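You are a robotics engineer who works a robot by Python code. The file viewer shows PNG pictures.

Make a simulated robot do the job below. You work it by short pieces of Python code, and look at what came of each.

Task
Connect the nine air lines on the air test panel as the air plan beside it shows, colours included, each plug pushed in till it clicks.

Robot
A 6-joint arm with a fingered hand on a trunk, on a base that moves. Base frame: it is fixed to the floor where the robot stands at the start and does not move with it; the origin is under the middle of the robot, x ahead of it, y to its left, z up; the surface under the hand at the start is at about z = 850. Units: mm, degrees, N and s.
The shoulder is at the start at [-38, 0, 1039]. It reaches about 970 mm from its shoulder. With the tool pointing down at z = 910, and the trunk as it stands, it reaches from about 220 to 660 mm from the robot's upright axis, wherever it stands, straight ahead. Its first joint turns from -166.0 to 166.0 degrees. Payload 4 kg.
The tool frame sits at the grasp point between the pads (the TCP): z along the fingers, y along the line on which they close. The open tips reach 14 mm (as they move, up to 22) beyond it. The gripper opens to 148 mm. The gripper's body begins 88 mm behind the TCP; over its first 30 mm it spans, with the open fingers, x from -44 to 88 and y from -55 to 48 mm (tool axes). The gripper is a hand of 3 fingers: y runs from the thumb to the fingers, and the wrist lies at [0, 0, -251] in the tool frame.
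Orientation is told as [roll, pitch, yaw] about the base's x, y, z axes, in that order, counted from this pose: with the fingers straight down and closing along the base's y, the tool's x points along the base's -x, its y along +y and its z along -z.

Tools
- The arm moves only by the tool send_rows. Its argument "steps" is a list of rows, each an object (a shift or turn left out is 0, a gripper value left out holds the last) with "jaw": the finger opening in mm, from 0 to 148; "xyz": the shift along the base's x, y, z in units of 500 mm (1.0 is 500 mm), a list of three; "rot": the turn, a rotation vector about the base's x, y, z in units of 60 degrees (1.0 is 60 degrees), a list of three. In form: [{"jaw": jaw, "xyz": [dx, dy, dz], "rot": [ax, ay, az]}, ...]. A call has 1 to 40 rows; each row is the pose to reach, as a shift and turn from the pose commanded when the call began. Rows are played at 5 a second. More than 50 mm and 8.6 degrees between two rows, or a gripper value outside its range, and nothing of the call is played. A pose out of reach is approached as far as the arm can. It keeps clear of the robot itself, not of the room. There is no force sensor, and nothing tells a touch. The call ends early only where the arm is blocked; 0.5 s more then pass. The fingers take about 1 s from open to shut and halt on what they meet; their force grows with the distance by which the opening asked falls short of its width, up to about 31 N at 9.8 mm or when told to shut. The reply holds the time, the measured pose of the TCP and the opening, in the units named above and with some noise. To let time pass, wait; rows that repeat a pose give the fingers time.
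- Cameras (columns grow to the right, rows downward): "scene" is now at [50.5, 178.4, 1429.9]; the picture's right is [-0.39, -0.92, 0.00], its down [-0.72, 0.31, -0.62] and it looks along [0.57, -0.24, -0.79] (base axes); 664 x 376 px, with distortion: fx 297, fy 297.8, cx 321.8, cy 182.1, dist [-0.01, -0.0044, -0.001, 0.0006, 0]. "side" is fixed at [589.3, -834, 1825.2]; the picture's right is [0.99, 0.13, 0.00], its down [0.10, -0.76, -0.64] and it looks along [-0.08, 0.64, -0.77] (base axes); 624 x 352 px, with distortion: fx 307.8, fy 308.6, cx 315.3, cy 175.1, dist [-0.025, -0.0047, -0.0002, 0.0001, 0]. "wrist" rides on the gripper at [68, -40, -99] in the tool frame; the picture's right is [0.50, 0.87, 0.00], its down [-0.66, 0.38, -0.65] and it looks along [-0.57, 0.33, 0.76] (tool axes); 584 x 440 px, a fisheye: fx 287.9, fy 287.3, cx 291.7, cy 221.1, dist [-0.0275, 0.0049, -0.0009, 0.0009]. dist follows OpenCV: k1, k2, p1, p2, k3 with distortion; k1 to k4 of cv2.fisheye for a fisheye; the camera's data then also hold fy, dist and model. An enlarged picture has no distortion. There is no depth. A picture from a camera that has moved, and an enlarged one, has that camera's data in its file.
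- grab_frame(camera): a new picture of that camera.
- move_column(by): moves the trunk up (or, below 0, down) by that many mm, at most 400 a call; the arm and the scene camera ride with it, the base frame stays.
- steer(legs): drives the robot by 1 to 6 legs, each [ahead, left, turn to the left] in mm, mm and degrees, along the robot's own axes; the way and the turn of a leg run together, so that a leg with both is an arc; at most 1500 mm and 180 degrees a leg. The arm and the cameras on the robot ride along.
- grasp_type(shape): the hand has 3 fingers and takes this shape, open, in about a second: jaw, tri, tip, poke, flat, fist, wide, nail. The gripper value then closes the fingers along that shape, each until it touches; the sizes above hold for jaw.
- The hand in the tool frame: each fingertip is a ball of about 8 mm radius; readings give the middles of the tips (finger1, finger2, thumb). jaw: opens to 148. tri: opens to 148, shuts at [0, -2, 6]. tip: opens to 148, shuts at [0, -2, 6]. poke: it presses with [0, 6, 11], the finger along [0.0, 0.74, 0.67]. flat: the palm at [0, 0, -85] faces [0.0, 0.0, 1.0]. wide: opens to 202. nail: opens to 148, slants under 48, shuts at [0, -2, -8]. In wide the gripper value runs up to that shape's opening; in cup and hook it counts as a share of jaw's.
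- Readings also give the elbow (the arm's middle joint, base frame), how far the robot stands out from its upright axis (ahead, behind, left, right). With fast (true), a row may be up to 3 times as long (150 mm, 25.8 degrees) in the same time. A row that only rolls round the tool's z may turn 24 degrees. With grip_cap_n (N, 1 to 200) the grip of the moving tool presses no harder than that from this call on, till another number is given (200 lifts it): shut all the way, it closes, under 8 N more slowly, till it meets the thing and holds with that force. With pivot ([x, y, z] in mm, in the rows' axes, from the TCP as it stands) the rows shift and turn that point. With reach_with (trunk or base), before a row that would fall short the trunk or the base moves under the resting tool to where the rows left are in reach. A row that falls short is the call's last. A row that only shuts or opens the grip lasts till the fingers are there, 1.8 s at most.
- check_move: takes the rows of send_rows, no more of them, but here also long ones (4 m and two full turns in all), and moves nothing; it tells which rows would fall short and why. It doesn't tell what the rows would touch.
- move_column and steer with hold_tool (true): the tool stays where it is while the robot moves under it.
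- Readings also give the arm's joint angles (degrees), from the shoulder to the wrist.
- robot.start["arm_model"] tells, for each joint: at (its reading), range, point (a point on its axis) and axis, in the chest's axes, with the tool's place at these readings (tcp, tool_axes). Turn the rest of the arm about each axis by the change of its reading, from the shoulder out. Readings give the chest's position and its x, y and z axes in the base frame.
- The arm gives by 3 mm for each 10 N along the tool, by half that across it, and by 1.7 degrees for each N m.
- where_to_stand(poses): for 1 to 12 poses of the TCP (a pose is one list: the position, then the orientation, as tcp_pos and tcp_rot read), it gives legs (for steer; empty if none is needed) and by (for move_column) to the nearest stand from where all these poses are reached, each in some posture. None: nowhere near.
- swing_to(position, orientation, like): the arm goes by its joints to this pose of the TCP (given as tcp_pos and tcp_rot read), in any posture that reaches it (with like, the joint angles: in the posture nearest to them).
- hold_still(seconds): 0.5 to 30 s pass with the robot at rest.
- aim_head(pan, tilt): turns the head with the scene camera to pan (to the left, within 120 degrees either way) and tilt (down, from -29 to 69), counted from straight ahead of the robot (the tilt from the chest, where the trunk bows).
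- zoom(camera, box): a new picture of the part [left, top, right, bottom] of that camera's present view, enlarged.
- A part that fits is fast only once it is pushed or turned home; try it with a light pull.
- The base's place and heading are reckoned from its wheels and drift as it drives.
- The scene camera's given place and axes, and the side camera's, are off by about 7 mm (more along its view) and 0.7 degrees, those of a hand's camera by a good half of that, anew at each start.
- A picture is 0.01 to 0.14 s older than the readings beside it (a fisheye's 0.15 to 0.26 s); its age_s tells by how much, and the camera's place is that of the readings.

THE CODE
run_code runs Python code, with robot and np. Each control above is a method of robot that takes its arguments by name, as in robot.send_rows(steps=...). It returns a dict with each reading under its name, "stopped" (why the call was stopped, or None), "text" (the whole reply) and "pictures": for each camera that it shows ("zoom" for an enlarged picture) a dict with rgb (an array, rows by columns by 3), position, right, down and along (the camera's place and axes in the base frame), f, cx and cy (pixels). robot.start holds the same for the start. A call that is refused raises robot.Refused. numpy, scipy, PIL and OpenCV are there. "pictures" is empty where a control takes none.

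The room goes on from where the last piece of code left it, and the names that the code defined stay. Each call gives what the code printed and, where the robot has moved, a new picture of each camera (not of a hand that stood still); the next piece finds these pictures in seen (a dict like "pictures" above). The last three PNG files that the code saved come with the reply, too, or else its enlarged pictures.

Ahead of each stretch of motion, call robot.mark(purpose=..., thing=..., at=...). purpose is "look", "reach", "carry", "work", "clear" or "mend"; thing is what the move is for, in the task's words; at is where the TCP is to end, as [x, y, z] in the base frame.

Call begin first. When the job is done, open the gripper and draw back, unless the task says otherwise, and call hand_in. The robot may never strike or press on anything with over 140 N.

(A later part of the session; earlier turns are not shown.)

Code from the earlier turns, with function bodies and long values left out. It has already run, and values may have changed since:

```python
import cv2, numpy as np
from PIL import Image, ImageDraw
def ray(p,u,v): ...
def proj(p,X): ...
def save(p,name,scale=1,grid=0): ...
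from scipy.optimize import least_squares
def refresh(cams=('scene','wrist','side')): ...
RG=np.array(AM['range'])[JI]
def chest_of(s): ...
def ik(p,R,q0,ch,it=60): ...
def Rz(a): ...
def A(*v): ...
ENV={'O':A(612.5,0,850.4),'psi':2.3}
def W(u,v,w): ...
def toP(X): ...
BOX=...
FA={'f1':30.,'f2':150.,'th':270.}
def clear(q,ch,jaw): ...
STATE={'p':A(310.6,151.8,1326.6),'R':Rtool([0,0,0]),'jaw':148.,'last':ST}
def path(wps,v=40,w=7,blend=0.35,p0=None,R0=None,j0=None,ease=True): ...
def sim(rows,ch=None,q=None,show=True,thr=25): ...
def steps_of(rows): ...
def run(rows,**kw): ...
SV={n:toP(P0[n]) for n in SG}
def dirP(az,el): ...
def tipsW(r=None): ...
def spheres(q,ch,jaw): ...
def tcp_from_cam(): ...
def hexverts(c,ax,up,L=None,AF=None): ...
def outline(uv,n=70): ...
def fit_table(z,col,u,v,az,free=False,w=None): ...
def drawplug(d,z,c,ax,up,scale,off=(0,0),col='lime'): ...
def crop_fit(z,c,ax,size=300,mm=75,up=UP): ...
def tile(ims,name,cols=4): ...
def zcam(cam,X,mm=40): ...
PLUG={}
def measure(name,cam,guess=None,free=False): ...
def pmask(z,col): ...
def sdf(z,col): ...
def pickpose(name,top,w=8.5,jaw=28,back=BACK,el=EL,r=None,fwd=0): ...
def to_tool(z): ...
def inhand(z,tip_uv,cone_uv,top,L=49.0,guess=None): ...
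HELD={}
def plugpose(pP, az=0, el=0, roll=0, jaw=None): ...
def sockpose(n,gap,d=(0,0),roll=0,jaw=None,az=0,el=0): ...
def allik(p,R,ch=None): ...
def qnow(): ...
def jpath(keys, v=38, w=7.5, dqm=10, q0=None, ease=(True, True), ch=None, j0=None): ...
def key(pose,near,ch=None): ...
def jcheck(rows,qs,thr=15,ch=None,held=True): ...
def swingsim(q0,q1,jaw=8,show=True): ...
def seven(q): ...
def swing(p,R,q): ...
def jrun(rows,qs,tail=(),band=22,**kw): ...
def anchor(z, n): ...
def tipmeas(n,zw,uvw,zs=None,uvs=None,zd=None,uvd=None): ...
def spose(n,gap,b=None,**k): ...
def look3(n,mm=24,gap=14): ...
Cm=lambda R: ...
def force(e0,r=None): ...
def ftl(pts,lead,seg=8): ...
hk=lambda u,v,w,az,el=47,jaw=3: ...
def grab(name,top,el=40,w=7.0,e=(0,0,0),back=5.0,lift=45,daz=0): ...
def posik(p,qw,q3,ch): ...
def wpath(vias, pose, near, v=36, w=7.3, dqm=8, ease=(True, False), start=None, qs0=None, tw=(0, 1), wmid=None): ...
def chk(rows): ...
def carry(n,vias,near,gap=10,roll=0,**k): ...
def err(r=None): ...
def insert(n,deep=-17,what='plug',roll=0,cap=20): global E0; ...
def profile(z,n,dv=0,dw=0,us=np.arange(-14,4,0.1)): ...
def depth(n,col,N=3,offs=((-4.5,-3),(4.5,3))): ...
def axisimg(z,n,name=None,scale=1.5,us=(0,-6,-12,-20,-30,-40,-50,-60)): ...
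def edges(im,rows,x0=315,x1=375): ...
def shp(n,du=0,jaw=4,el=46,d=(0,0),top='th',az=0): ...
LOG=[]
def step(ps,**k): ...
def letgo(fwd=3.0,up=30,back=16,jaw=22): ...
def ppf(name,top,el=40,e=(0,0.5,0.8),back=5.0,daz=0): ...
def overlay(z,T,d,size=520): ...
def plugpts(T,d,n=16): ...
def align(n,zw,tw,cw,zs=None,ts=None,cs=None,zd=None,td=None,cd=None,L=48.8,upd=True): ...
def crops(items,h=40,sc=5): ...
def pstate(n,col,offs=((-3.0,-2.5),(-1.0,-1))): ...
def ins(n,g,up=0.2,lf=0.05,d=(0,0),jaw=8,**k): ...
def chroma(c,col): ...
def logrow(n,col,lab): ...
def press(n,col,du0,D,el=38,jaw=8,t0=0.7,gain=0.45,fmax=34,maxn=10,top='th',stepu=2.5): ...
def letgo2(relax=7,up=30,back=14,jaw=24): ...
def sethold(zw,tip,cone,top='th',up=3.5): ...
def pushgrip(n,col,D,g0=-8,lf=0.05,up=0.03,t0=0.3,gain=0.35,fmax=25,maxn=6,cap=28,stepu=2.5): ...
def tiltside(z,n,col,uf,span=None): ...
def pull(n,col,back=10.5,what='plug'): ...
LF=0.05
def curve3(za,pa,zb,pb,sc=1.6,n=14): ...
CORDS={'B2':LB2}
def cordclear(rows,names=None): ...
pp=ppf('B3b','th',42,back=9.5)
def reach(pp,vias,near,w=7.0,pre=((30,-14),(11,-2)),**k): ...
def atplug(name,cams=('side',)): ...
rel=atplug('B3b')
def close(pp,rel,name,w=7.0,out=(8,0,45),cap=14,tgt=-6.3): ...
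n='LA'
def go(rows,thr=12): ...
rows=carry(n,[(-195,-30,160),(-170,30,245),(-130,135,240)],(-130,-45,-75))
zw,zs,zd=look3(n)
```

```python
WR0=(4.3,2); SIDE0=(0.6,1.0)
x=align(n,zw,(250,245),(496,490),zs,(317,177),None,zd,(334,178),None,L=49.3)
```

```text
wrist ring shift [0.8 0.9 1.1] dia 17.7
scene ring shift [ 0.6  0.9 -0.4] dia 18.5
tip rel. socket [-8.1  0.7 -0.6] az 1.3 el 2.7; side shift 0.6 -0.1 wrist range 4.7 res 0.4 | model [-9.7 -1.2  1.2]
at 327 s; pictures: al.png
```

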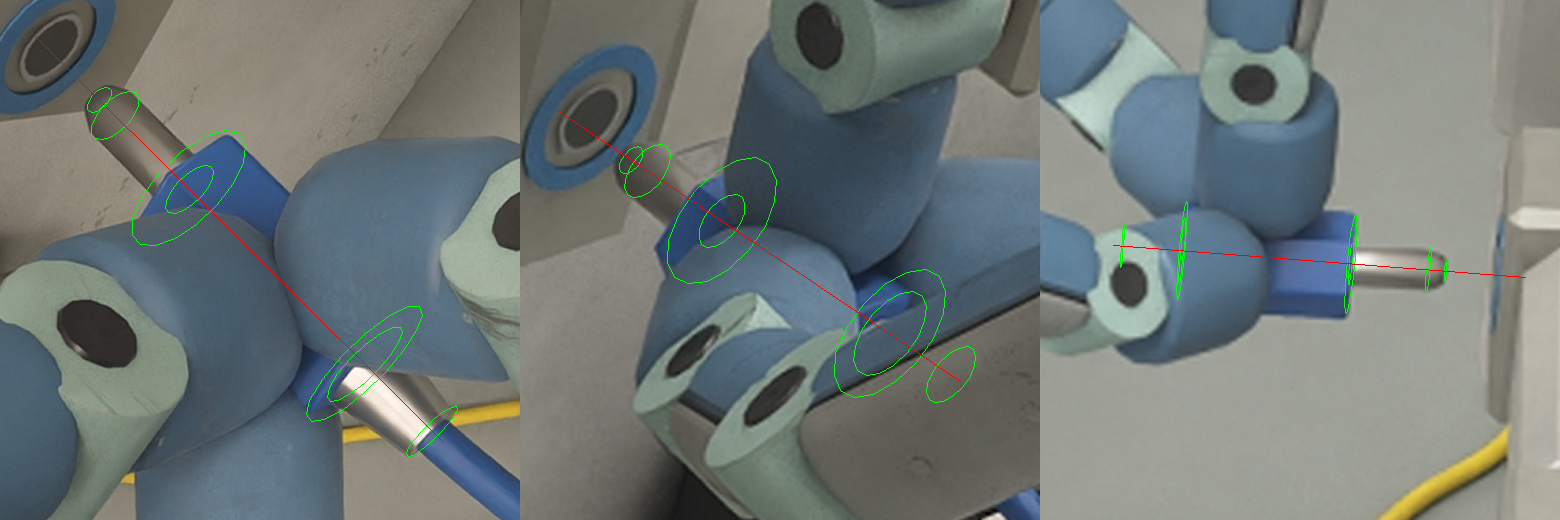

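```python
def align(n,col,zw,tw,cw,zs=None,ts=None,cs=None,zd=None,td=None,cd=None,L=49.3,upd=True,show=True):
    aw=anchor(zw,n); as_=anchor(zs,n) if zs is not None else None; X0=W(*SV[n]); rw=X0-aw['position']; rw/=np.linalg.norm(rw)
    Tn,Rn=tcp_from_cam(); t0=toP(Tn+Rn@HELD['tip'])-SV[n]; a=np.radians(FA[HELD['top']]); lat=Rn@A(-np.sin(a),np.cos(a),0); ax0=Rz(-ENV['psi'])@Rn@HELD['ax']
    az0,el0=np.degrees(np.arctan2(ax0[1],ax0[0])),-np.degrees(np.arcsin(ax0[2])); TS=[None]
    def dist(z,uv,X):
        o,d=ray(z,*uv); return (X-o)-d*((X-o)@d)
    def sh(z,s): q=dict(z); q['position']=z['position']+s; return q
    def cams(x): return [[sh(aw,rw*x[6]),tw,cw,1/0.22]]+([[as_,ts,cs,1/0.35]] if zs is not None else [])+([[sh(zd,np.array(zd['down'])*x[5]+np.array(zd['right'])*x[7]),td,cd,1/0.35]] if zd is not None else [])
    def f(x):
        T=W(*(SV[n]+x[:3])); ax=dirP(x[3],x[4]); C=T-L*ax; out=[]
        for z,t,c,wt in cams(x):
            for uv,X,k in((t,T,0.5),(c,C,0.5)):
                if uv is None: continue
                e=dist(z,uv,X); v=X-z['position']; a2=ax-v*(ax@v)/(v@v); a2/=np.linalg.norm(a2); out+=list((e-k*a2*(e@a2))*wt)
        out+=[(x[3]-az0)/2.5,(x[4]-el0)/3.5,(x[5]-SIDE0[0])/SIDE0[1],(x[6]-WR0[0])/WR0[1],x[7]/0.5]
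        if TS[0] is not None:
            dn=Rz(-ENV['psi'])@np.array(zd['down']); e=-A(0,dn[1],dn[2]); e/=np.linalg.norm(e); out.append((np.degrees(-(Rz(-ENV['psi'])@ax)@e)-TS[0])/0.6)
        return out
    so=least_squares(f,np.r_[t0,az0,el0,0,0,0]); x=so.x
    if zd is not None:
        dn=Rz(-ENV['psi'])@np.array(zd['down']); e=-A(0,dn[1],dn[2]); e/=np.linalg.norm(e); off=(x[:3]@e+x[5]); SV['_']=SV[n]+e*off
        t,_,q=tiltside(zd,'_',col,x[0]-14.3,(1.5,10)); del SV['_']; print('side tilt %.1f q %.1f'%(t,q))
        if q>0.6: TS[0]=t-0.3; so=least_squares(f,x); x=so.x
    print('tip rel. socket',x[:3].round(2),'az %.1f el %.1f; side shift %.1f %.1f wrist range %.1f'%(x[3],x[4],x[5],x[7],x[6]),'res %.1f'%np.sqrt(2*so.cost),'| model',t0,round(az0,1),round(el0,1))
    T=W(*(SV[n]+x[:3])); d=dirP(x[3],x[4])
    if show: tile([overlay(c[0],T,d,400) for c in cams(x)],'al.png',3)
    if upd: HELD['tip']=STATE['R'].T@(T-STATE['p']); HELD['ax']=STATE['R'].T@d
    global EA; EA=err(); return x
sethold(zw,(250,245),(496,490))
x=align(n,'b',zw,(250,245),(496,490),zs,(317,177),None,zd,(334,178),None)
```

```text
tip [ -2.  -20.1  31.8] cone [ 0.9 16.4 -2.5] pitch above tool z 46.9 yaw -3.4
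{'tip': array([ -2. , -21.5,  30.3]), 'ax': array([-0.1, -0.8,  0.6]), 'top': 'th'}
wrist ring shift [0.8 0.9 1.1] dia 17.7
scene ring shift [ 0.6  0.9 -0.4] dia 18.5
side tilt 0.2 q 1.0
tip rel. socket [-8.1  0.8 -0.6] az -0.2 el -0.2; side shift 0.6 -0.0 wrist range 3.8 res 0.9 | model [-9.8 -0.7  1.5] 1.1 -1.4
at 327 s; pictures: al.png
```

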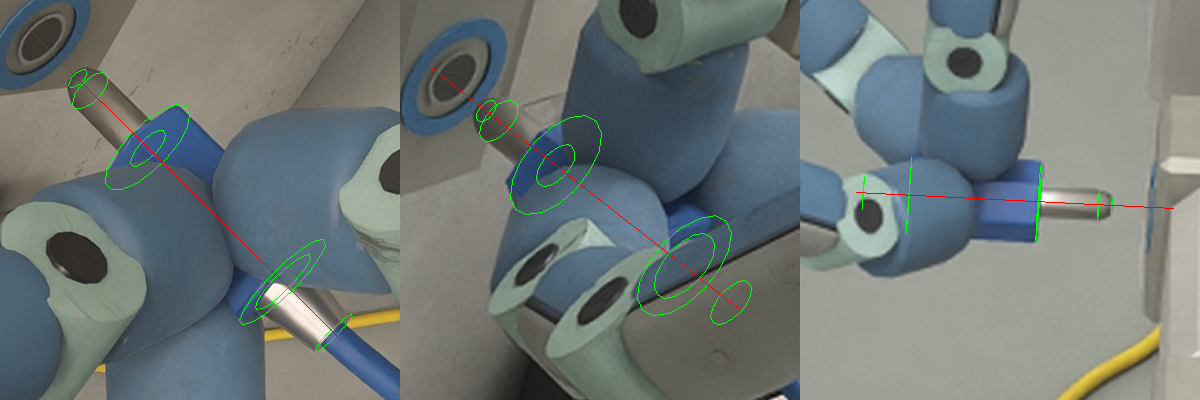

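```python
ET=A(-0.5,0.8,1.3)
def pushgrip(n,col,D=None,g0=-8,lf=None,up=0.0,t0=0.3,gain=0.35,fmax=25,maxn=7,cap=28,stepu=2.5,roll=0):
    lf=LF if lf is None else lf; de=0.75*(Rz(-ENV['psi'])@(EA-ET)); D=(de[1],de[2]) if D is None else D; g0-=de[0]
    r=run(path([sockpose(n,2.0-de[0],D,jaw=8,roll=roll),sockpose(n,g0,D,jaw=8,roll=roll)],v=3.5,blend=0.2)); logrow(n,col,round(g0,1))
    if LOG[-1][3]<-10.5: print('not entered'); return False
    e0=ET[0]; c0=LOG[-1][1][0]-LOG[-1][3]; g=g0; dw=0; F=0
    for i in range(maxn):
        _,cp,tp,uf,t,_,q=LOG[-1]
        if q>0.5: dw-=gain*np.clip(t-t0,-4,4)
        if F<fmax: g-=stepu
        Fx=min(F+9,fmax+3)
        step(sockpose(n,g,(D[0]+lf*Fx,D[1]+up*Fx+dw),jaw=2,roll=roll),grip_cap_n=cap); logrow(n,col,round(g,1)); _,cp,tp,uf,t,_,q=LOG[-1]; F=-((tp-cp)[0]-e0)/0.2
        if uf>-1.45 and F>14: return True
        if (cp[0]-uf-c0)>12: break
    return False
robot.mark(purpose='work',thing='blue plug into LIFT A',at=ins(n,-14)[0].tolist())
ok=pushgrip(n,'b'); print(ok)
if ok: z=pull(n,'b',11,'the blue plug in LIFT A')
save(LOG[-1][5],'z.png')
```

```text
t 328.3 stopped None tcp [576.4, 170.3, 1076.3] [-40.7, 2.8, 90.1] err [0.1 2.  1.9] [ 0.   0.  -0.1] open 15.4
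 -10.1 cmd [-28.1  -0.7   9.3] err [0.2 2.  1.9] hex  -7.38 ( 0.2) rear-up   1.1 deg (edge -7.5 q 1.0) [ 2.7  2.8 -5.9]
 -12.6 cmd [-25.6  -0.3   9. ] err [-0.5  2.2  2.5] hex  -6.26 ( 0.2) rear-up   1.0 deg (edge -7.6 q 1.0) [ 2.7  2.4 -3.7]
 -15.1 cmd [-23.1  -0.3   8.8] err [-2.6  2.4  2.4] hex  -6.10 ( 0.2) rear-up   0.7 deg (edge -7.8 q 0.9) [ 2.7  2.4 -2.2]
 -17.6 cmd [-20.6   0.2   8.6] err [-5.1  0.6  2.2] hex  -5.80 ( 0.2) rear-up   0.9 deg (edge -7.9 q 0.9) [ 3.8  2.4 -0.9]
 -20.1 cmd [-18.1   0.7   8.4] err [-5.5  0.8  2.1] hex  -5.38 ( 0.1) rear-up  -1.4 deg (edge -7.8 q 0.8) [ 3.8  4.5 -1.2]
 -20.1 cmd [-18.1   0.7   9. ] err [-5.4  0.8  1.5] hex  -5.29 ( 0.1) rear-up  -1.0 deg (edge -7.9 q 0.8) [ 3.8  4.5 -1.2]
 -22.6 cmd [-15.6   0.7   9.5] err [-3.1 -0.1  0.9] hex   0.11 ( 0.1) rear-up  -0.5 deg (edge -7.8 q 0.9) [ 3.8  4.5 -1.2]
 -25.1 cmd [-13.1   0.4   9.8] err [-5.3  0.   1. ] hex  -0.17 ( 0.2) rear-up  -1.5 deg (edge -7.6 q 0.8) [3.8 4.5 0.4]
True
t 333.2 stopped None tcp [582.5, 169.0, 1076.1] [-40.9, 2.8, 90.2] err [2.1 1.2 1.2] [ 0.  -0.2 -0. ] open 14.5
  pull cmd [-24.1  -1.4   9.8] err [2.2 1.1 1.2] hex  -0.15 ( 0.2) rear-up  -0.9 deg (edge -7.7 q 1.0) [ 3.2  1.7 -3.1]
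at 333 s; pictures: scene, wrist, side, z.png
```

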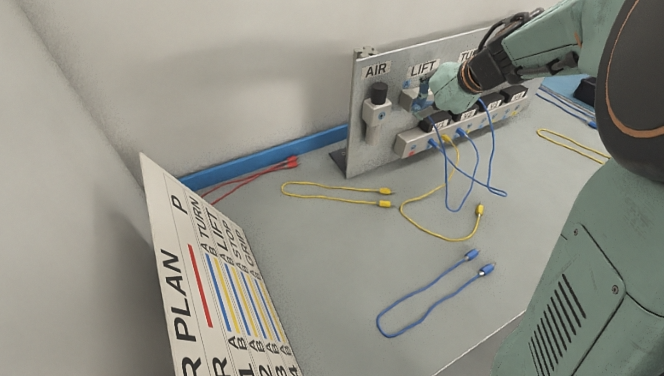

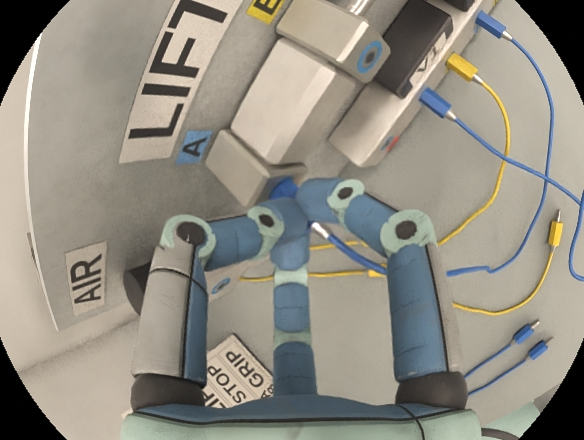

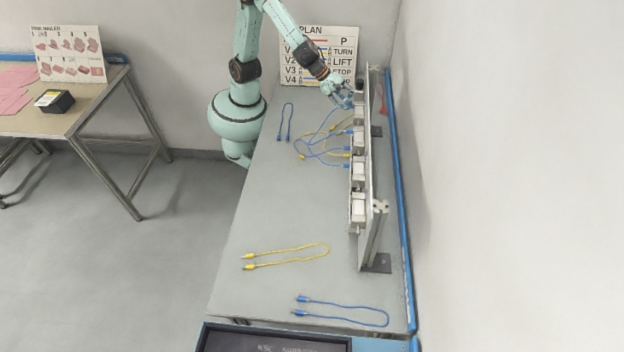

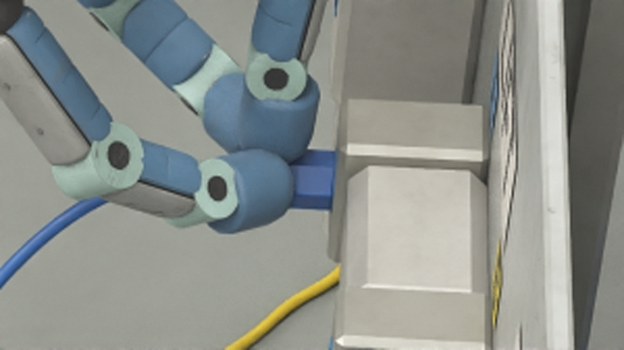

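```python
rows=letgo(fwd=2.5,up=38,back=28); robot.mark(purpose='clear',thing='blue plug in LIFT A',at=rows[-1][0].tolist())
r=run(rows); refresh()
z1=zcam('scene',W(-120,200,40),190); z2=zcam('side',W(-140,170,40),190)
save(z1,'a.png',1.6); save(z2,'b.png',1.6)
PLUG['Y2b']=(-80,268,-126); measure('Y2a','scene'); measure('Y2b','scene')
for nm in('Y2a','Y2b'):
  for el in(35,42,50):
    for daz in(0,10,18):
        ps=ppf(nm,'th',el,back=8,daz=daz)(7); so=allik(ps[0],ps[1])
        if so:
            c=clear(so[0],chest_of(STATE['last']),28); print(nm,el,daz,[q.round().tolist() for q in so],sorted([(round(d),k[0]+'-'+k[1]) for k,d in c.items() if d<25 and k[1]!='table'])[:3])
```

```text
t 334.6 stopped None tcp [554.1, 165.7, 1116.3] [-40.8, 2.8, 90.1] err [-0.8 -0.9  3.4] [ 0.  -0.1 -0.1] open 23.6
Y2a scene [ -47.9  244.3 -125.1] fit 0.90
Y2b scene [ -81.8  268.8 -126.1] fit 0.93
Y2a 35 0 [[1.0, 42.0, 83.0, -44.0, 84.0, -37.0], [1.0, 42.0, 83.0, 136.0, -84.0, 143.0]] [(-11, 'hand-plate'), (0, 'hand-reg'), (4, 'hand-postL')]
Y2a 35 10 [[-1.0, 38.0, 91.0, -51.0, 77.0, -37.0], [-1.0, 38.0, 91.0, 129.0, -77.0, 143.0]] [(6, 'hand-reg'), (7, 'hand-plate'), (14, 'finger-plate')]
Y2a 35 18 [[-2.0, 36.0, 98.0, -56.0, 71.0, -36.0], [-2.0, 36.0, 98.0, 124.0, -71.0, 144.0]] [(12, 'hand-reg'), (17, 'hand-plate'), (21, 'finger-plate')]
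Y2a 42 0 [[2.0, 38.0, 86.0, -41.0, 78.0, -39.0], [2.0, 38.0, 86.0, 139.0, -78.0, 141.0]] [(-8, 'hand-reg'), (-6, 'hand-plate'), (2, 'hand-postL')]
Y2a 42 10 [[1.0, 35.0, 94.0, -47.0, 71.0, -40.0], [1.0, 35.0, 94.0, 133.0, -71.0, 140.0]] [(-3, 'hand-reg'), (5, 'hand-plate'), (17, 'finger-plate')]
Y2a 42 18 [[0.0, 32.0, 99.0, -52.0, 65.0, -41.0], [0.0, 32.0, 99.0, 128.0, -65.0, 139.0]] [(4, 'hand-reg'), (18, 'hand-plate'), (21, 'finger-plate')]
Y2a 50 0 [[5.0, 35.0, 89.0, -36.0, 71.0, -42.0], [5.0, 34.0, 90.0, 144.0, -71.0, 138.0]] [(-12, 'hand-reg'), (-2, 'hand-plate'), (6, 'hand-postL')]
Y2a 50 10 [[4.0, 32.0, 96.0, -42.0, 64.0, -45.0], [4.0, 31.0, 96.0, 138.0, -64.0, 135.0]] [(-6, 'hand-reg'), (10, 'hand-plate'), (16, 'hand-postL')]
Y2a 50 18 [[3.0, 29.0, 101.0, -46.0, 59.0, -47.0], [3.0, 29.0, 101.0, 134.0, -59.0, 133.0]] [(-6, 'hand-reg'), (18, 'hand-plate'), (23, 'finger-plate')]
Y2b 35 0 [[-1.0, 38.0, 92.0, -43.0, 82.0, -32.0], [-1.0, 38.0, 92.0, 137.0, -82.0, 148.0]] []
Y2b 35 10 [[-3.0, 35.0, 99.0, -49.0, 76.0, -32.0], [-3.0, 35.0, 99.0, 131.0, -76.0, 148.0]] []
Y2b 35 18 [[-5.0, 33.0, 105.0, -55.0, 71.0, -32.0], [-5.0, 33.0, 105.0, 125.0, -71.0, 148.0]] []
Y2b 42 0 [[0.0, 35.0, 94.0, -40.0, 76.0, -34.0], [0.0, 35.0, 94.0, 140.0, -76.0, 146.0]] [(19, 'hand-reg')]
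Y2b 42 10 [[-1.0, 32.0, 101.0, -46.0, 70.0, -35.0], [-1.0, 32.0, 101.0, 134.0, -70.0, 145.0]] []
Y2b 42 18 [[-2.0, 29.0, 106.0, -52.0, 65.0, -36.0], [-2.0, 29.0, 106.0, 128.0, -65.0, 144.0]] []
Y2b 50 0 [[3.0, 31.0, 98.0, -36.0, 69.0, -38.0], [3.0, 30.0, 98.0, 144.0, -69.0, 142.0]] [(16, 'hand-reg')]
Y2b 50 10 [[1.0, 28.0, 103.0, -42.0, 63.0, -40.0], [1.0, 28.0, 103.0, 138.0, -63.0, 140.0]] [(24, 'hand-reg')]
Y2b 50 18 [[1.0, 26.0, 108.0, -47.0, 58.0, -42.0], [1.0, 26.0, 108.0, 133.0, -58.0, 138.0]] []
at 335 s; pictures: scene, wrist, side, a.png, b.png
```

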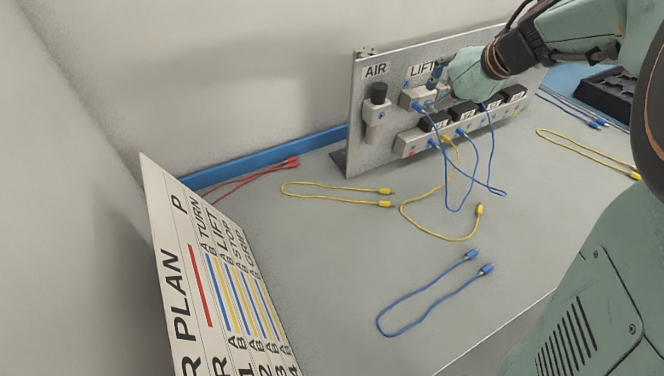

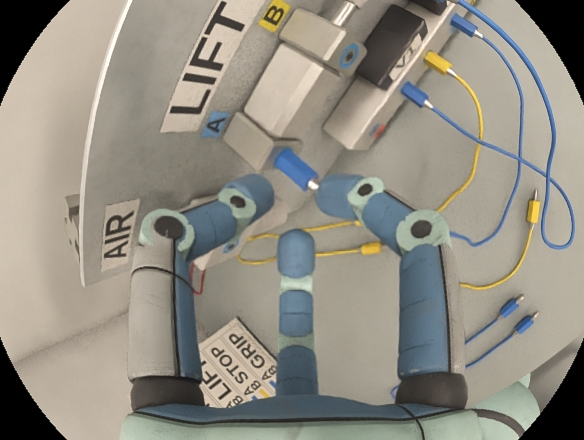

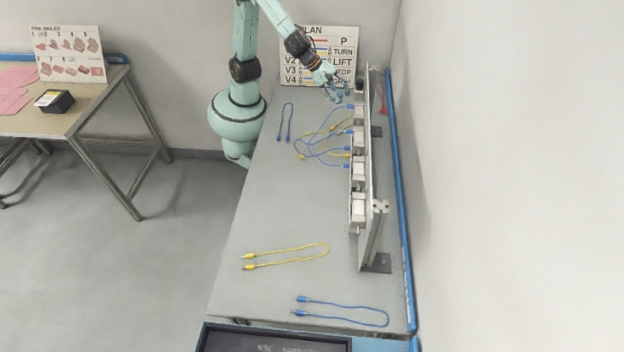

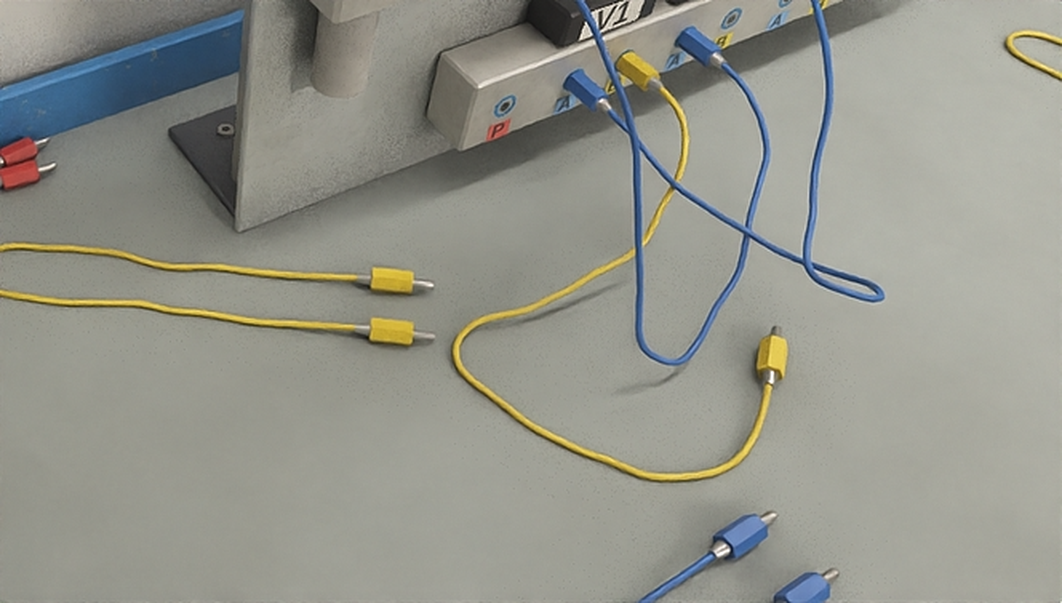

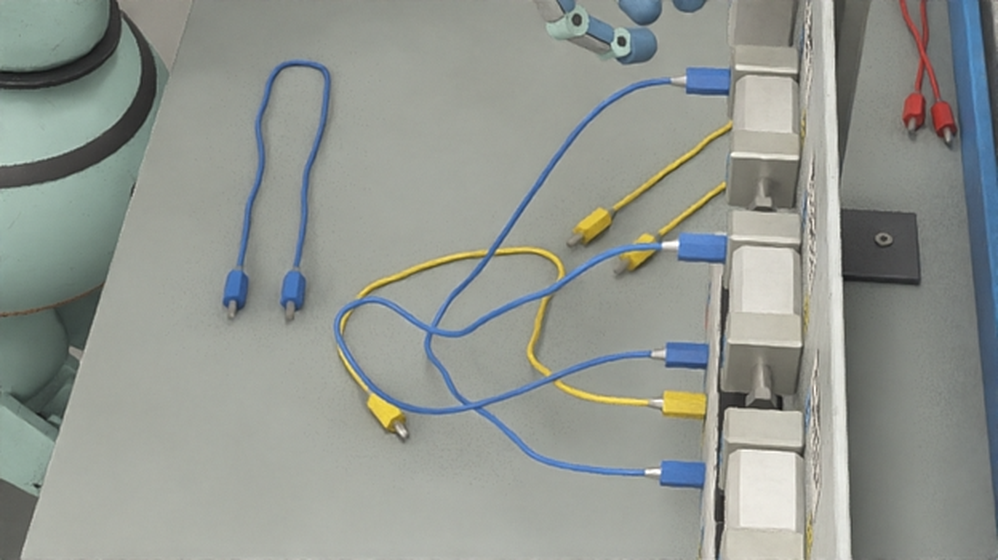

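```python
z=zcam('scene',W(20,258,170),110); 
def boxdraw(z,boxes,name,sc=1.5):
    im=Image.fromarray(z['rgb']).resize((int(z['rgb'].shape[1]*sc),int(z['rgb'].shape[0]*sc)),Image.LANCZOS); d=ImageDraw.Draw(im)
    for lo,hi in boxes:
        C=np.array([[(lo,hi)[i][0],(lo,hi)[j][1],(lo,hi)[k][2]] for i in(0,1) for j in(0,1) for k in(0,1)],float); uv=(proj(z,np.array([W(*c) for c in C]))+.5)*sc
        for a in range(8):
            for b in(1,2,4):
                if a<a^b: d.line([tuple(uv[a]),tuple(uv[a^b])],fill='lime')
    im.save(name)
BOX['reg']=([0,235,178],[42,282,290]); BOX['bowl']=([6,243,118],[36,273,178])
boxdraw(z,[BOX['reg'],BOX['bowl'],BOX['plate']],'a.png')
LB3=curve3(z1,[(720,62),(755,100),(768,150),(752,220),(735,285),(700,345),(675,364),(642,345),(638,270),(636,160),(612,70),(583,3)],z2,[(648,472),(590,470),(530,455),(480,412),(445,375),(428,342),(445,305),(485,262),(530,195),(575,135),(620,95),(645,85)])
CORDS['B3']=LB3; print(LB3[::8].round().tolist())
pp=ppf('Y2a','th',38,back=9,daz=13)
rows=reach(pp,[(-130,240,240),(-110,300,110)],(-50,73,-38),pre=((30,-8),(11,-2)))
```

```text
[[-40.0, -26.0, 74.0], [-71.0, -22.0, 69.0], [-104.0, -3.0, 58.0], [-134.0, 35.0, 46.0], [-163.0, 75.0, 38.0], [-183.0, 119.0, 24.0], [-175.0, 155.0, 26.0], [-151.0, 155.0, 65.0], [-130.0, 153.0, 107.0], [-110.0, 153.0, 146.0], [-90.0, 160.0, 177.0], [-66.0, 165.0, 202.0]]
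22 rows; ik err 0.0 max dq 8 limit margin 3 min|q5| 2 q [ -0.7  35.9  94.6 -51.1  72.2 -38.3] [(-2, 'tip-table', 21), (2, 'finger-table', 21), (8, 'hand-plate', 18), (13, 'finger-plate', 18), (15, 'hand-bowl', 19), (18, 'finger-postL', 18), (20, 'hand-postL', 19), (24, 'finger-bowl', 18)]
would fall short: row 3, 4, 5, 6, 7, 8, 9, 10, 11, 12, 13, 14, 15, 16, 17, 18, 19, 20, 21, 22 (row 3: the arm would meet the robot's body; short by 12.0 mm and 3.0 degrees; another posture of the arm reaches the last pose; with reach_with the robot looks for a place from which the rows are in reach)
cords {'B2': (128, 'finger', 0), 'B3': (35, 'tip', 0)}
[[  44.   -5.  113. -128.  -40.  -73.]
 [   6.  -15.  143.  -84.   24.  -55.]
 [  -1.   33.   93.  -50.   75.  -41.]]
at 335 s; pictures: scene, wrist, side, a.png
```

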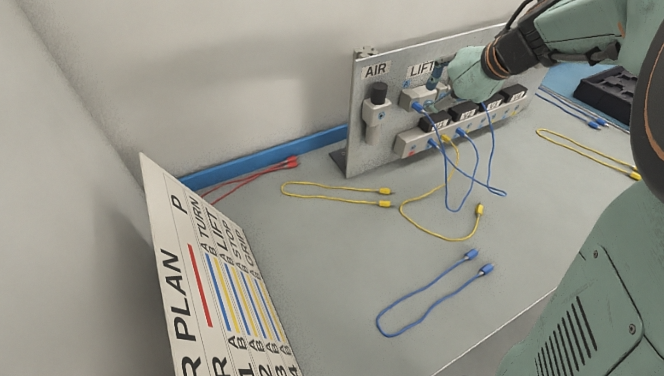

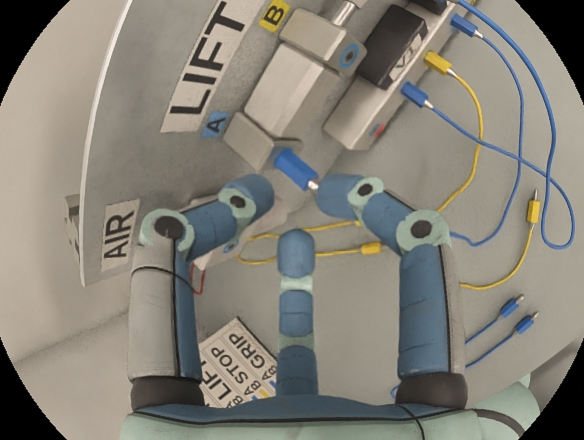

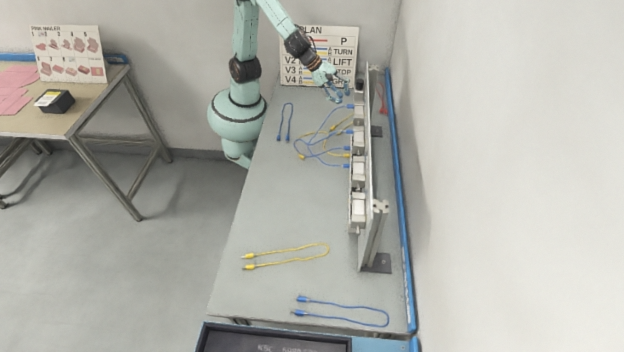

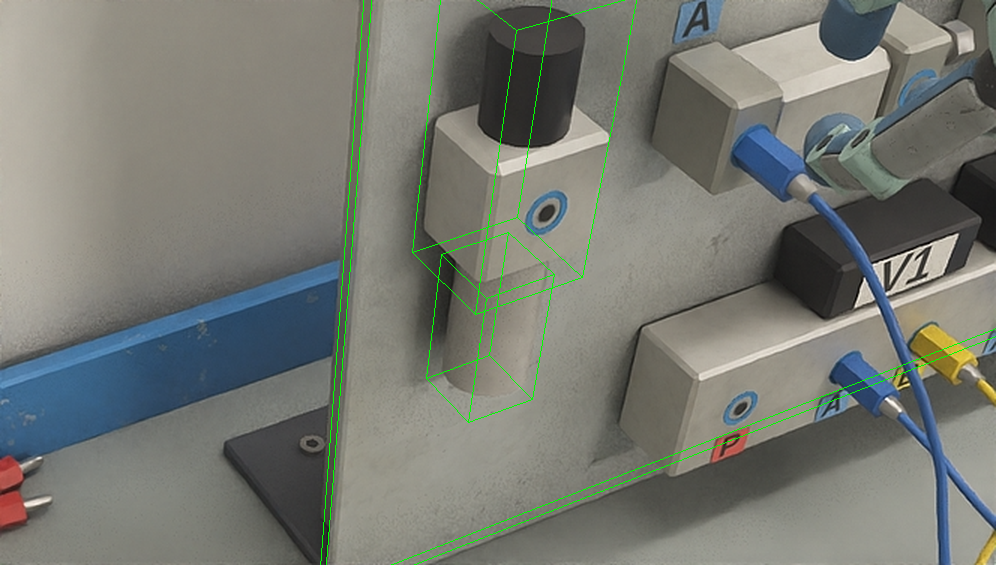

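```python
rows=reach(pp,[(-72,215,240),(-85,265,170),(-85,275,90)],(-50,73,-38),pre=((24,-6),(10,-2)),tw=(0,0.85))
q=qnow(); ch=chest_of(STATE['last']); print(np.array([ik(p,R,q,ch)[0][1] for p,R,j in rows[:8]]).round())
```

```text
22 rows; ik err 0.0 max dq 8 limit margin 10 min|q5| 3 q [ -0.7  35.9  94.6 -51.1  72.2 -38.3] [(-3, 'tip-table', 21), (2, 'finger-table', 21), (9, 'hand-plate', 18), (14, 'finger-plate', 18), (15, 'hand-bowl', 19), (19, 'finger-postL', 18), (20, 'hand-postL', 18), (25, 'finger-bowl', 18)]
would fall short: row 4, 5, 6, 7, 8, 9, 10, 11, 12, 13, 14, 15, 16, 17, 18, 19, 20, 21, 22 (row 4: the arm would meet the robot's body; short by 6.0 mm and 3.0 degrees; another posture of the arm reaches the last pose; with reach_with the robot looks for a place from which the rows are in reach)
fin
cords {'B2': (126, 'finger', 0), 'B3': (28, 'tip', 1)}
[[  44.   -5.  112. -128.  -40.  -73.]
 [   6.   -9.  135.  -82.   28.  -54.]
 [  -1.   34.   94.  -50.   74.  -40.]]
[ -5.  -8. -11. -14. -15. -16. -16. -15.]
at 335 s; pictures: scene, wrist, side
```

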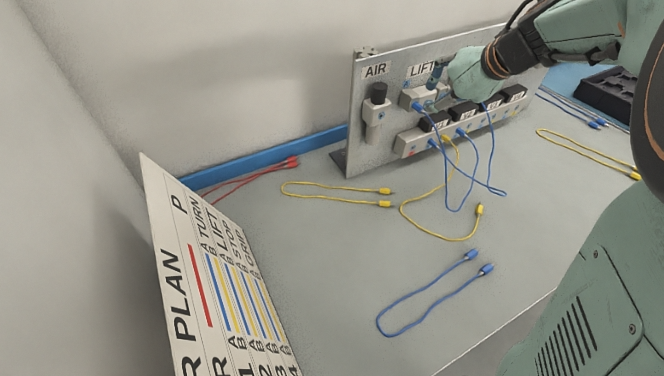

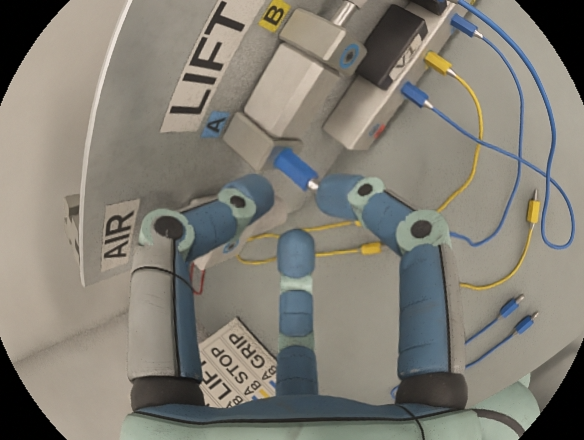

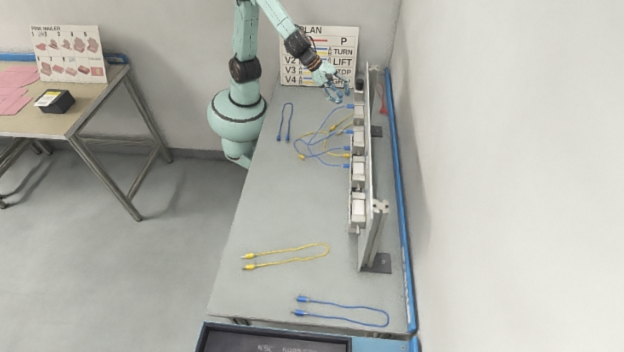

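```python
import itertools,io,contextlib
def evalrows(rows):
    ch=chest_of(STATE['last']); q=qnow(); m2=1e9; cl=1e9; cc=1e9; lim=1e9
    for p,R,j in rows:
        q,e=ik(p,R,q,ch); m2=min(m2,q[1]); lim=min(lim,np.minimum(q-RG[:,0],RG[:,1]-q).min()); c=clear(q,ch,j); cl=min(cl,min(d for k,d in c.items() if k[1]!='table'))
        C,r_,nm=spheres(q,ch,j); Pp=toP(C)
        for L in CORDS.values(): cc=min(cc,(np.linalg.norm(Pp[:,None]-L[None],axis=2).min(1)-r_-2.3).min())
    return round(m2,1),round(cl),round(cc),round(lim)
for vias,tw in[([(-70,225,225),(-70,262,130),(-78,270,65)],(0.45,1)),([(-65,225,215),(-62,255,120),(-72,262,60)],(0.5,1)),([(-62,222,215),(-62,250,110),(-75,255,55)],(0.55,1)),([(-62,222,215),(-62,250,110),(-75,255,55)],(0.4,1))]:
    rr,qs=wpath(vias,pp(7+22,fwd=-5),(-50,73,-38),tw=tw); print(len(rr),evalrows(rr))
```

```text
21 (np.float64(-6.2), 9, 26, 11)
21 (np.float64(-5.0), 9, 21, 13)
22 (np.float64(-4.5), 9, 19, 14)
20 (np.float64(-4.5), 9, 19, 14)
at 335 s; pictures: none, as the robot has not moved
```

```python
rows=reach(pp,[(-70,225,225),(-70,262,130),(-78,270,65)],(-50,73,-38),pre=((22,-5),(10,-2)),tw=(0.42,1))
def safe(rows):
    t=robot.check_move(steps=steps_of(rows[:40]))['text']
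    if not t.startswith('every row'): raise RuntimeError(t[:300])
safe(rows); robot.mark(purpose='reach',thing='yellow plug for LIFT B',at=pp(7)[0].tolist())
r=run(rows,grip_cap_n=8); rel=atplug('Y2a'); z=zcam('wrist',W(*PLUG['Y2a'][:2],7),50); save(z,'z.png')
```

```text
24 rows; ik err 0.0 max dq 8 limit margin 11 min|q5| 2 q [ -0.7  35.9  94.6 -51.1  72.2 -38.3] [(-3, 'tip-table', 23), (2, 'finger-table', 23), (9, 'hand-plate', 20), (15, 'finger-plate', 20), (15, 'hand-bowl', 21), (19, 'finger-postL', 20), (20, 'hand-postL', 20)]
every row is in reach
cords {'B2': (132, 'finger', 0), 'B3': (26, 'tip', 1)}
[[  44.   -4.  111. -130.  -43.  -74.]
 [  15.   -3.  136.  -94.   10.  -59.]
 [  -1.   34.   94.  -50.   74.  -40.]]
t 339.9 stopped None tcp [558.8, 251.3, 871.3] [-51.8, 0.2, -19.5] err [1.7 2.  0.9] [ 0.3  0.1 -0.1] open 25.5
Y2a wrist [ -48.4  245.8 -124.7] fit 0.54
tips mid [-10.8   1.2   8.3] wrist fit [-0.9 -1.3] -> tips rel. plug [-9.9  2.4] daz 0.4
at 340 s; pictures: scene, wrist, side, m.png, z.png
```

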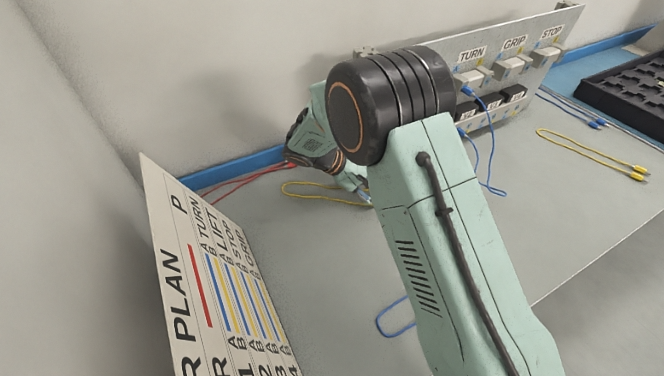

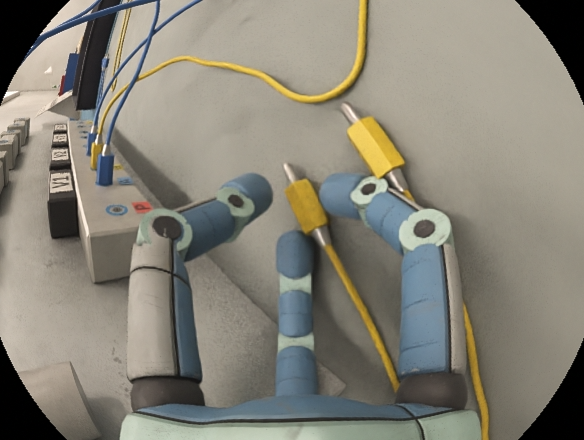

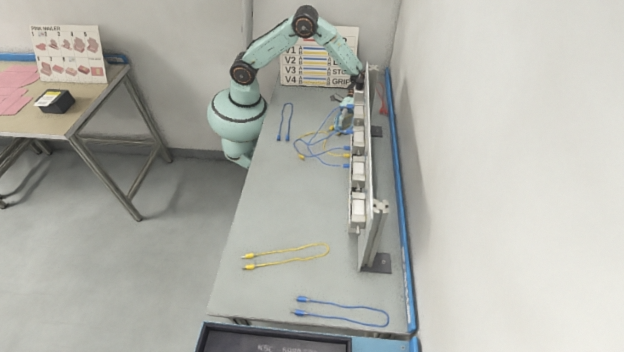

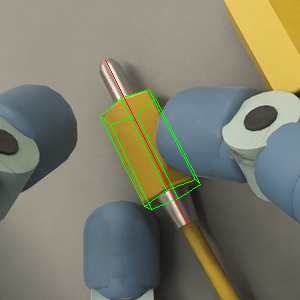

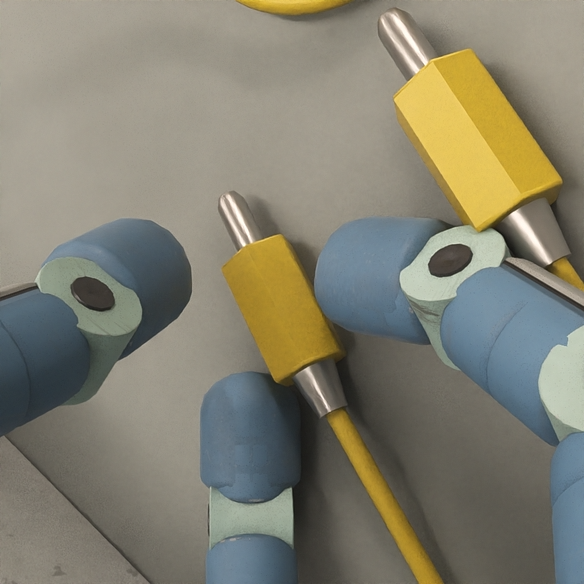

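```python
zw=close(pp,(rel[0],1.6),'Y2a',out=(14,-10,45),tgt=-5.2)
```

```text
t 350.9 stopped None tcp [555.0, 248.9, 869.6] [-51.8, 0.1, -19.2] err [0.9 1.  1.8] [0.2 0.  0.2] open 16.6
[[12.6, 3.7, 4.4], [-10.1, 3.3, 3.9], [-0.4, -8.7, 1.9]]
t 352.7 stopped None tcp [539.1, 241.5, 914.4] [-51.8, 0.1, -19.2] err [0.9 0.  1.6] [0.2 0.  0.2] open 16.0
[[12.3, 2.1, 2.8], [-10.6, 1.5, 3.0], [0.2, -6.3, 0.8]]
at 353 s; pictures: scene, wrist, side, 1297_zoom.png
```

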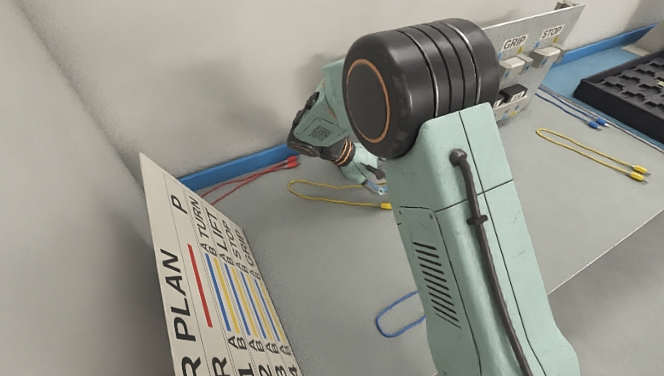

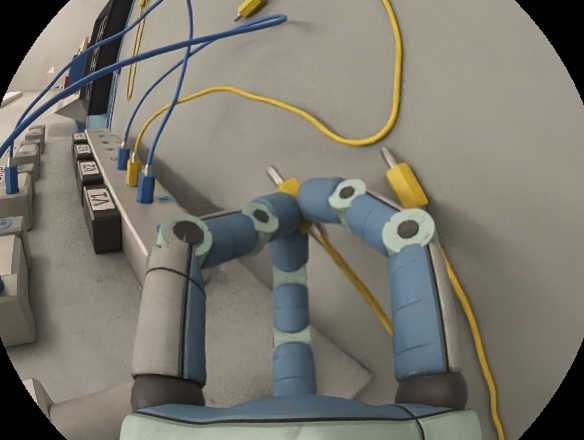

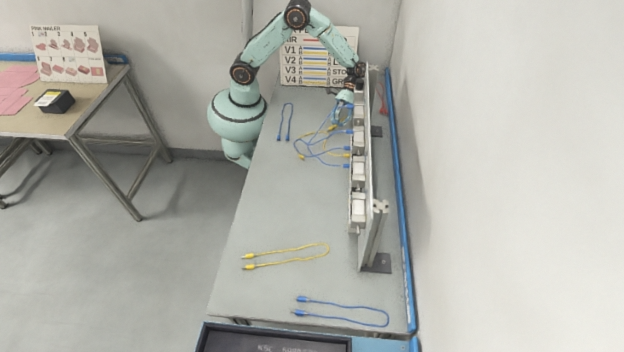

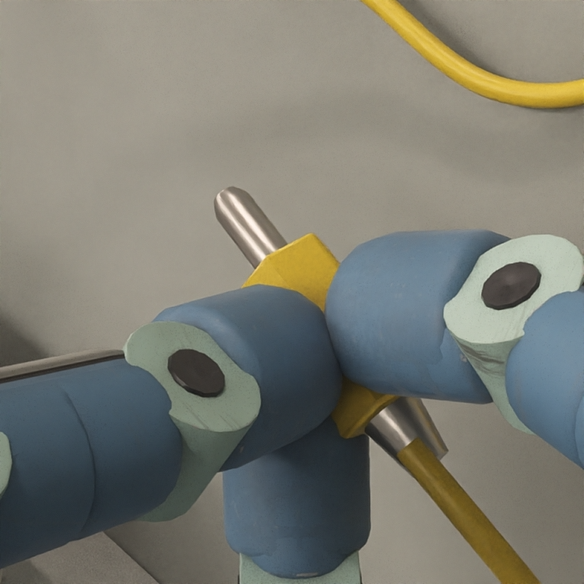

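```python
sethold(zw,(224,193),(431,461)); BIAS=A(0,1.0,0.5); n='LB'
for vias,tw in[([(-80,268,80),(-72,258,140),(-72,220,225),(-75,160,255)],(0,0.42)),([(-80,262,80),(-68,255,140),(-66,220,220),(-72,160,250)],(0,0.4))]:
    rr,qs=wpath(vias,spose(n,40,b=BIAS+A(0,0,-6)),(-125,-45,-82),tw=tw); print(len(rr),evalrows(rr))
rows=carry(n,[(-80,268,80),(-72,258,140),(-72,220,225),(-75,160,255)],(-125,-45,-82),tw=(0,0.42)); cordclear(rows)
```

```text
tip [  1.6 -17.7  32.6] cone [-0.7 16.6 -4. ] pitch above tool z 43.2 yaw 2.7
{'tip': array([  1.6, -19.1,  31.1]), 'ax': array([ 0. , -0.7,  0.7]), 'top': 'th'}
24 (np.float64(-5.8), 18, 27, 11)
24 (np.float64(-4.8), 18, 21, 12)
27 rows; ik err 0.0 max dq 8 limit margin 11 min|q5| 1 q [  53.8   12.5   98.3 -120.2  -54.8  -89. ] [(18, 'hand-bowl', 0), (24, 'tip-cyl', 26)]
every row is in reach
[[  -0.   27.  102.  -52.   70.  -42.]
 [  28.   -6.  134.  -98.  -15.  -75.]
 [  57.   10.  101. -120.  -57.  -92.]]
[-78. 211.  58.] [-77. 221.  60.] [-74. 231.  65.] [-67. 236.  73.] [-57. 238.  88.] [-47. 241. 107.] [-41. 244. 126.] [-38. 247. 143.] [-37. 251. 160.] [-37. 245. 188.] [-39. 191. 239.] [-40. 119. 238.] [-26.  87. 215.] [-10.  87. 213.] cords {'B2': (34, 'finger', 26), 'B3': (27, 'tip', 20)}
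at 353 s; pictures: scene, wrist, side
```

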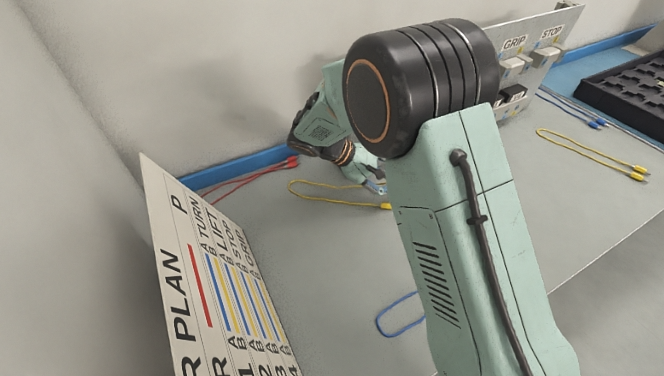

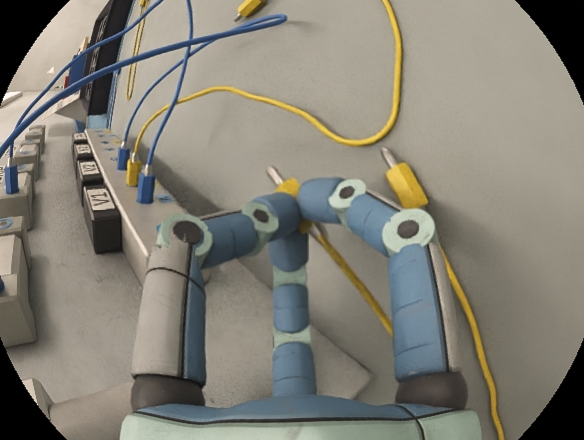

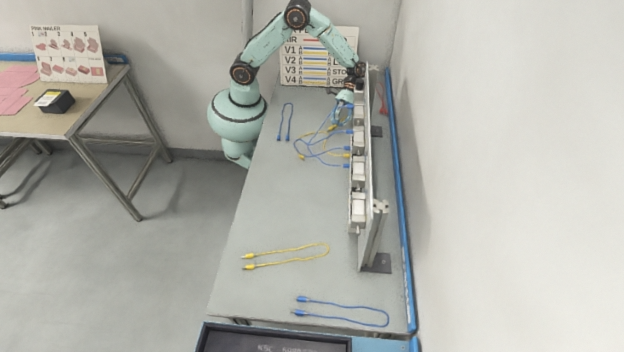

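```python
rows=carry(n,[(-80,268,80),(-72,258,140),(-72,220,228),(-76,160,260)],(-125,-45,-82),tw=(0,0.42)); safe(rows)
robot.mark(purpose='carry',thing='yellow plug to LIFT B',at=spose(n,10)[0].tolist())
r=go(rows); zw,zs,zd=look3(n)
```

```text
28 rows; ik err 0.0 max dq 8 limit margin 11 min|q5| 3 q [  53.8   12.5   98.3 -120.2  -54.8  -89. ] [(18, 'hand-bowl', 0), (24, 'tip-cyl', 27)]
every row is in reach
[[  -0.   27.  102.  -52.   71.  -42.]
 [  27.   -6.  135.  -96.  -11.  -74.]
 [  57.   10.  101. -120.  -57.  -92.]]
[-78. 211.  58.] [-77. 221.  60.] [-75. 230.  65.] [-68. 235.  72.] [-58. 238.  87.] [-49. 240. 105.] [-42. 242. 123.] [-38. 246. 140.] [-36. 249. 158.] [-37. 252. 173.] [-38. 216. 227.] [-41. 150. 250.] [-40.  87. 219.] [-16.  87. 213.] t 358.8 stopped None tcp [563.1, 88.2, 1075.6] [-43.7, -2.9, 95.3] err [0.2 1.6 1.5] [ 0.1 -0.2 -0. ] open 15.8
at 359 s; pictures: scene, wrist, side, 1307_zoom.png, 1308_zoom.png, 1309_zoom.png
```

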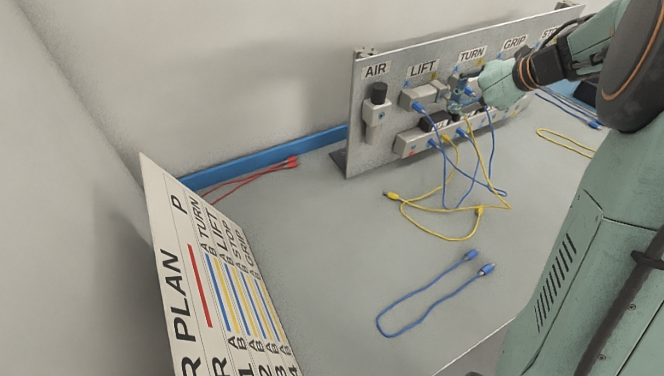

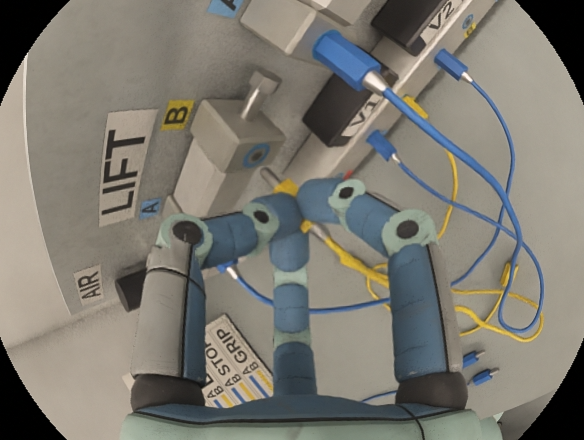

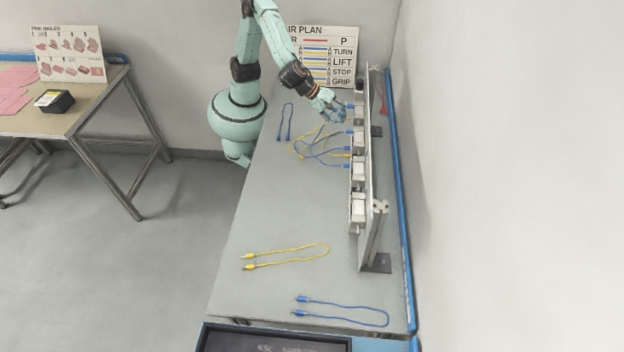

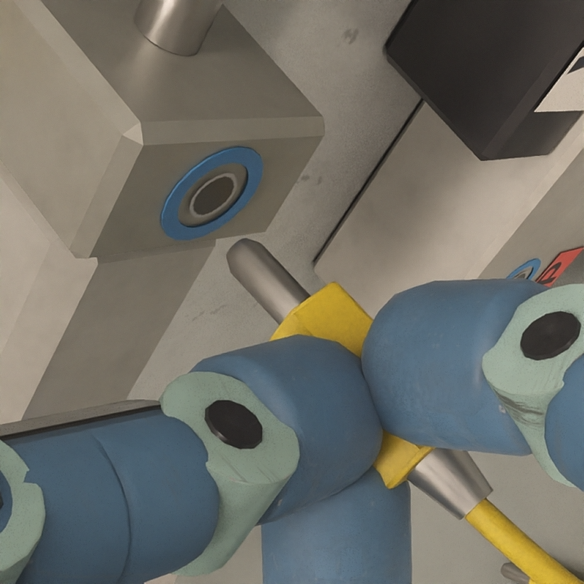

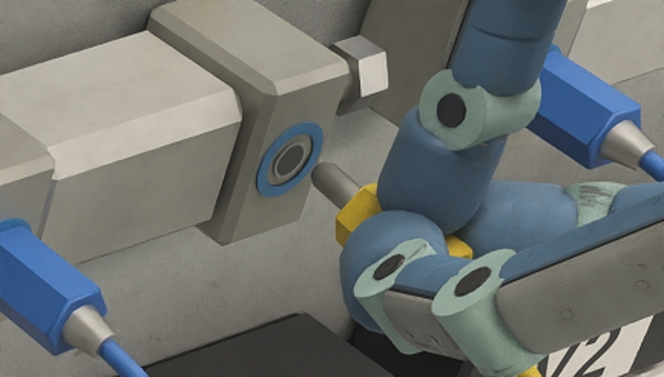

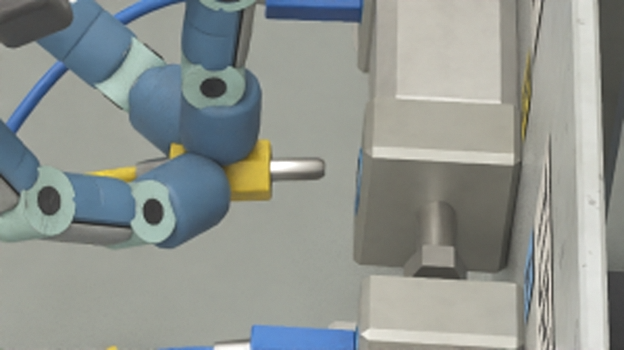

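```python
x=align(n,'y',zw,(236,247),(478,503),zs,(319,171),None,zd,(324,167),(136,174))
```

```text
wrist ring shift [-0.3  0.9  0.5] dia 17.4
scene ring shift [ 0.7  0.9 -0.3] dia 18.9
side tilt -4.6 q 0.9
tip rel. socket [-9.3  1.1  2.3] az 1.0 el -5.5; side shift 1.0 0.0 wrist range 2.8 res 2.4 | model [-9.5 -0.8 -0.7] -0.0 -0.3
at 359 s; pictures: al.png
```

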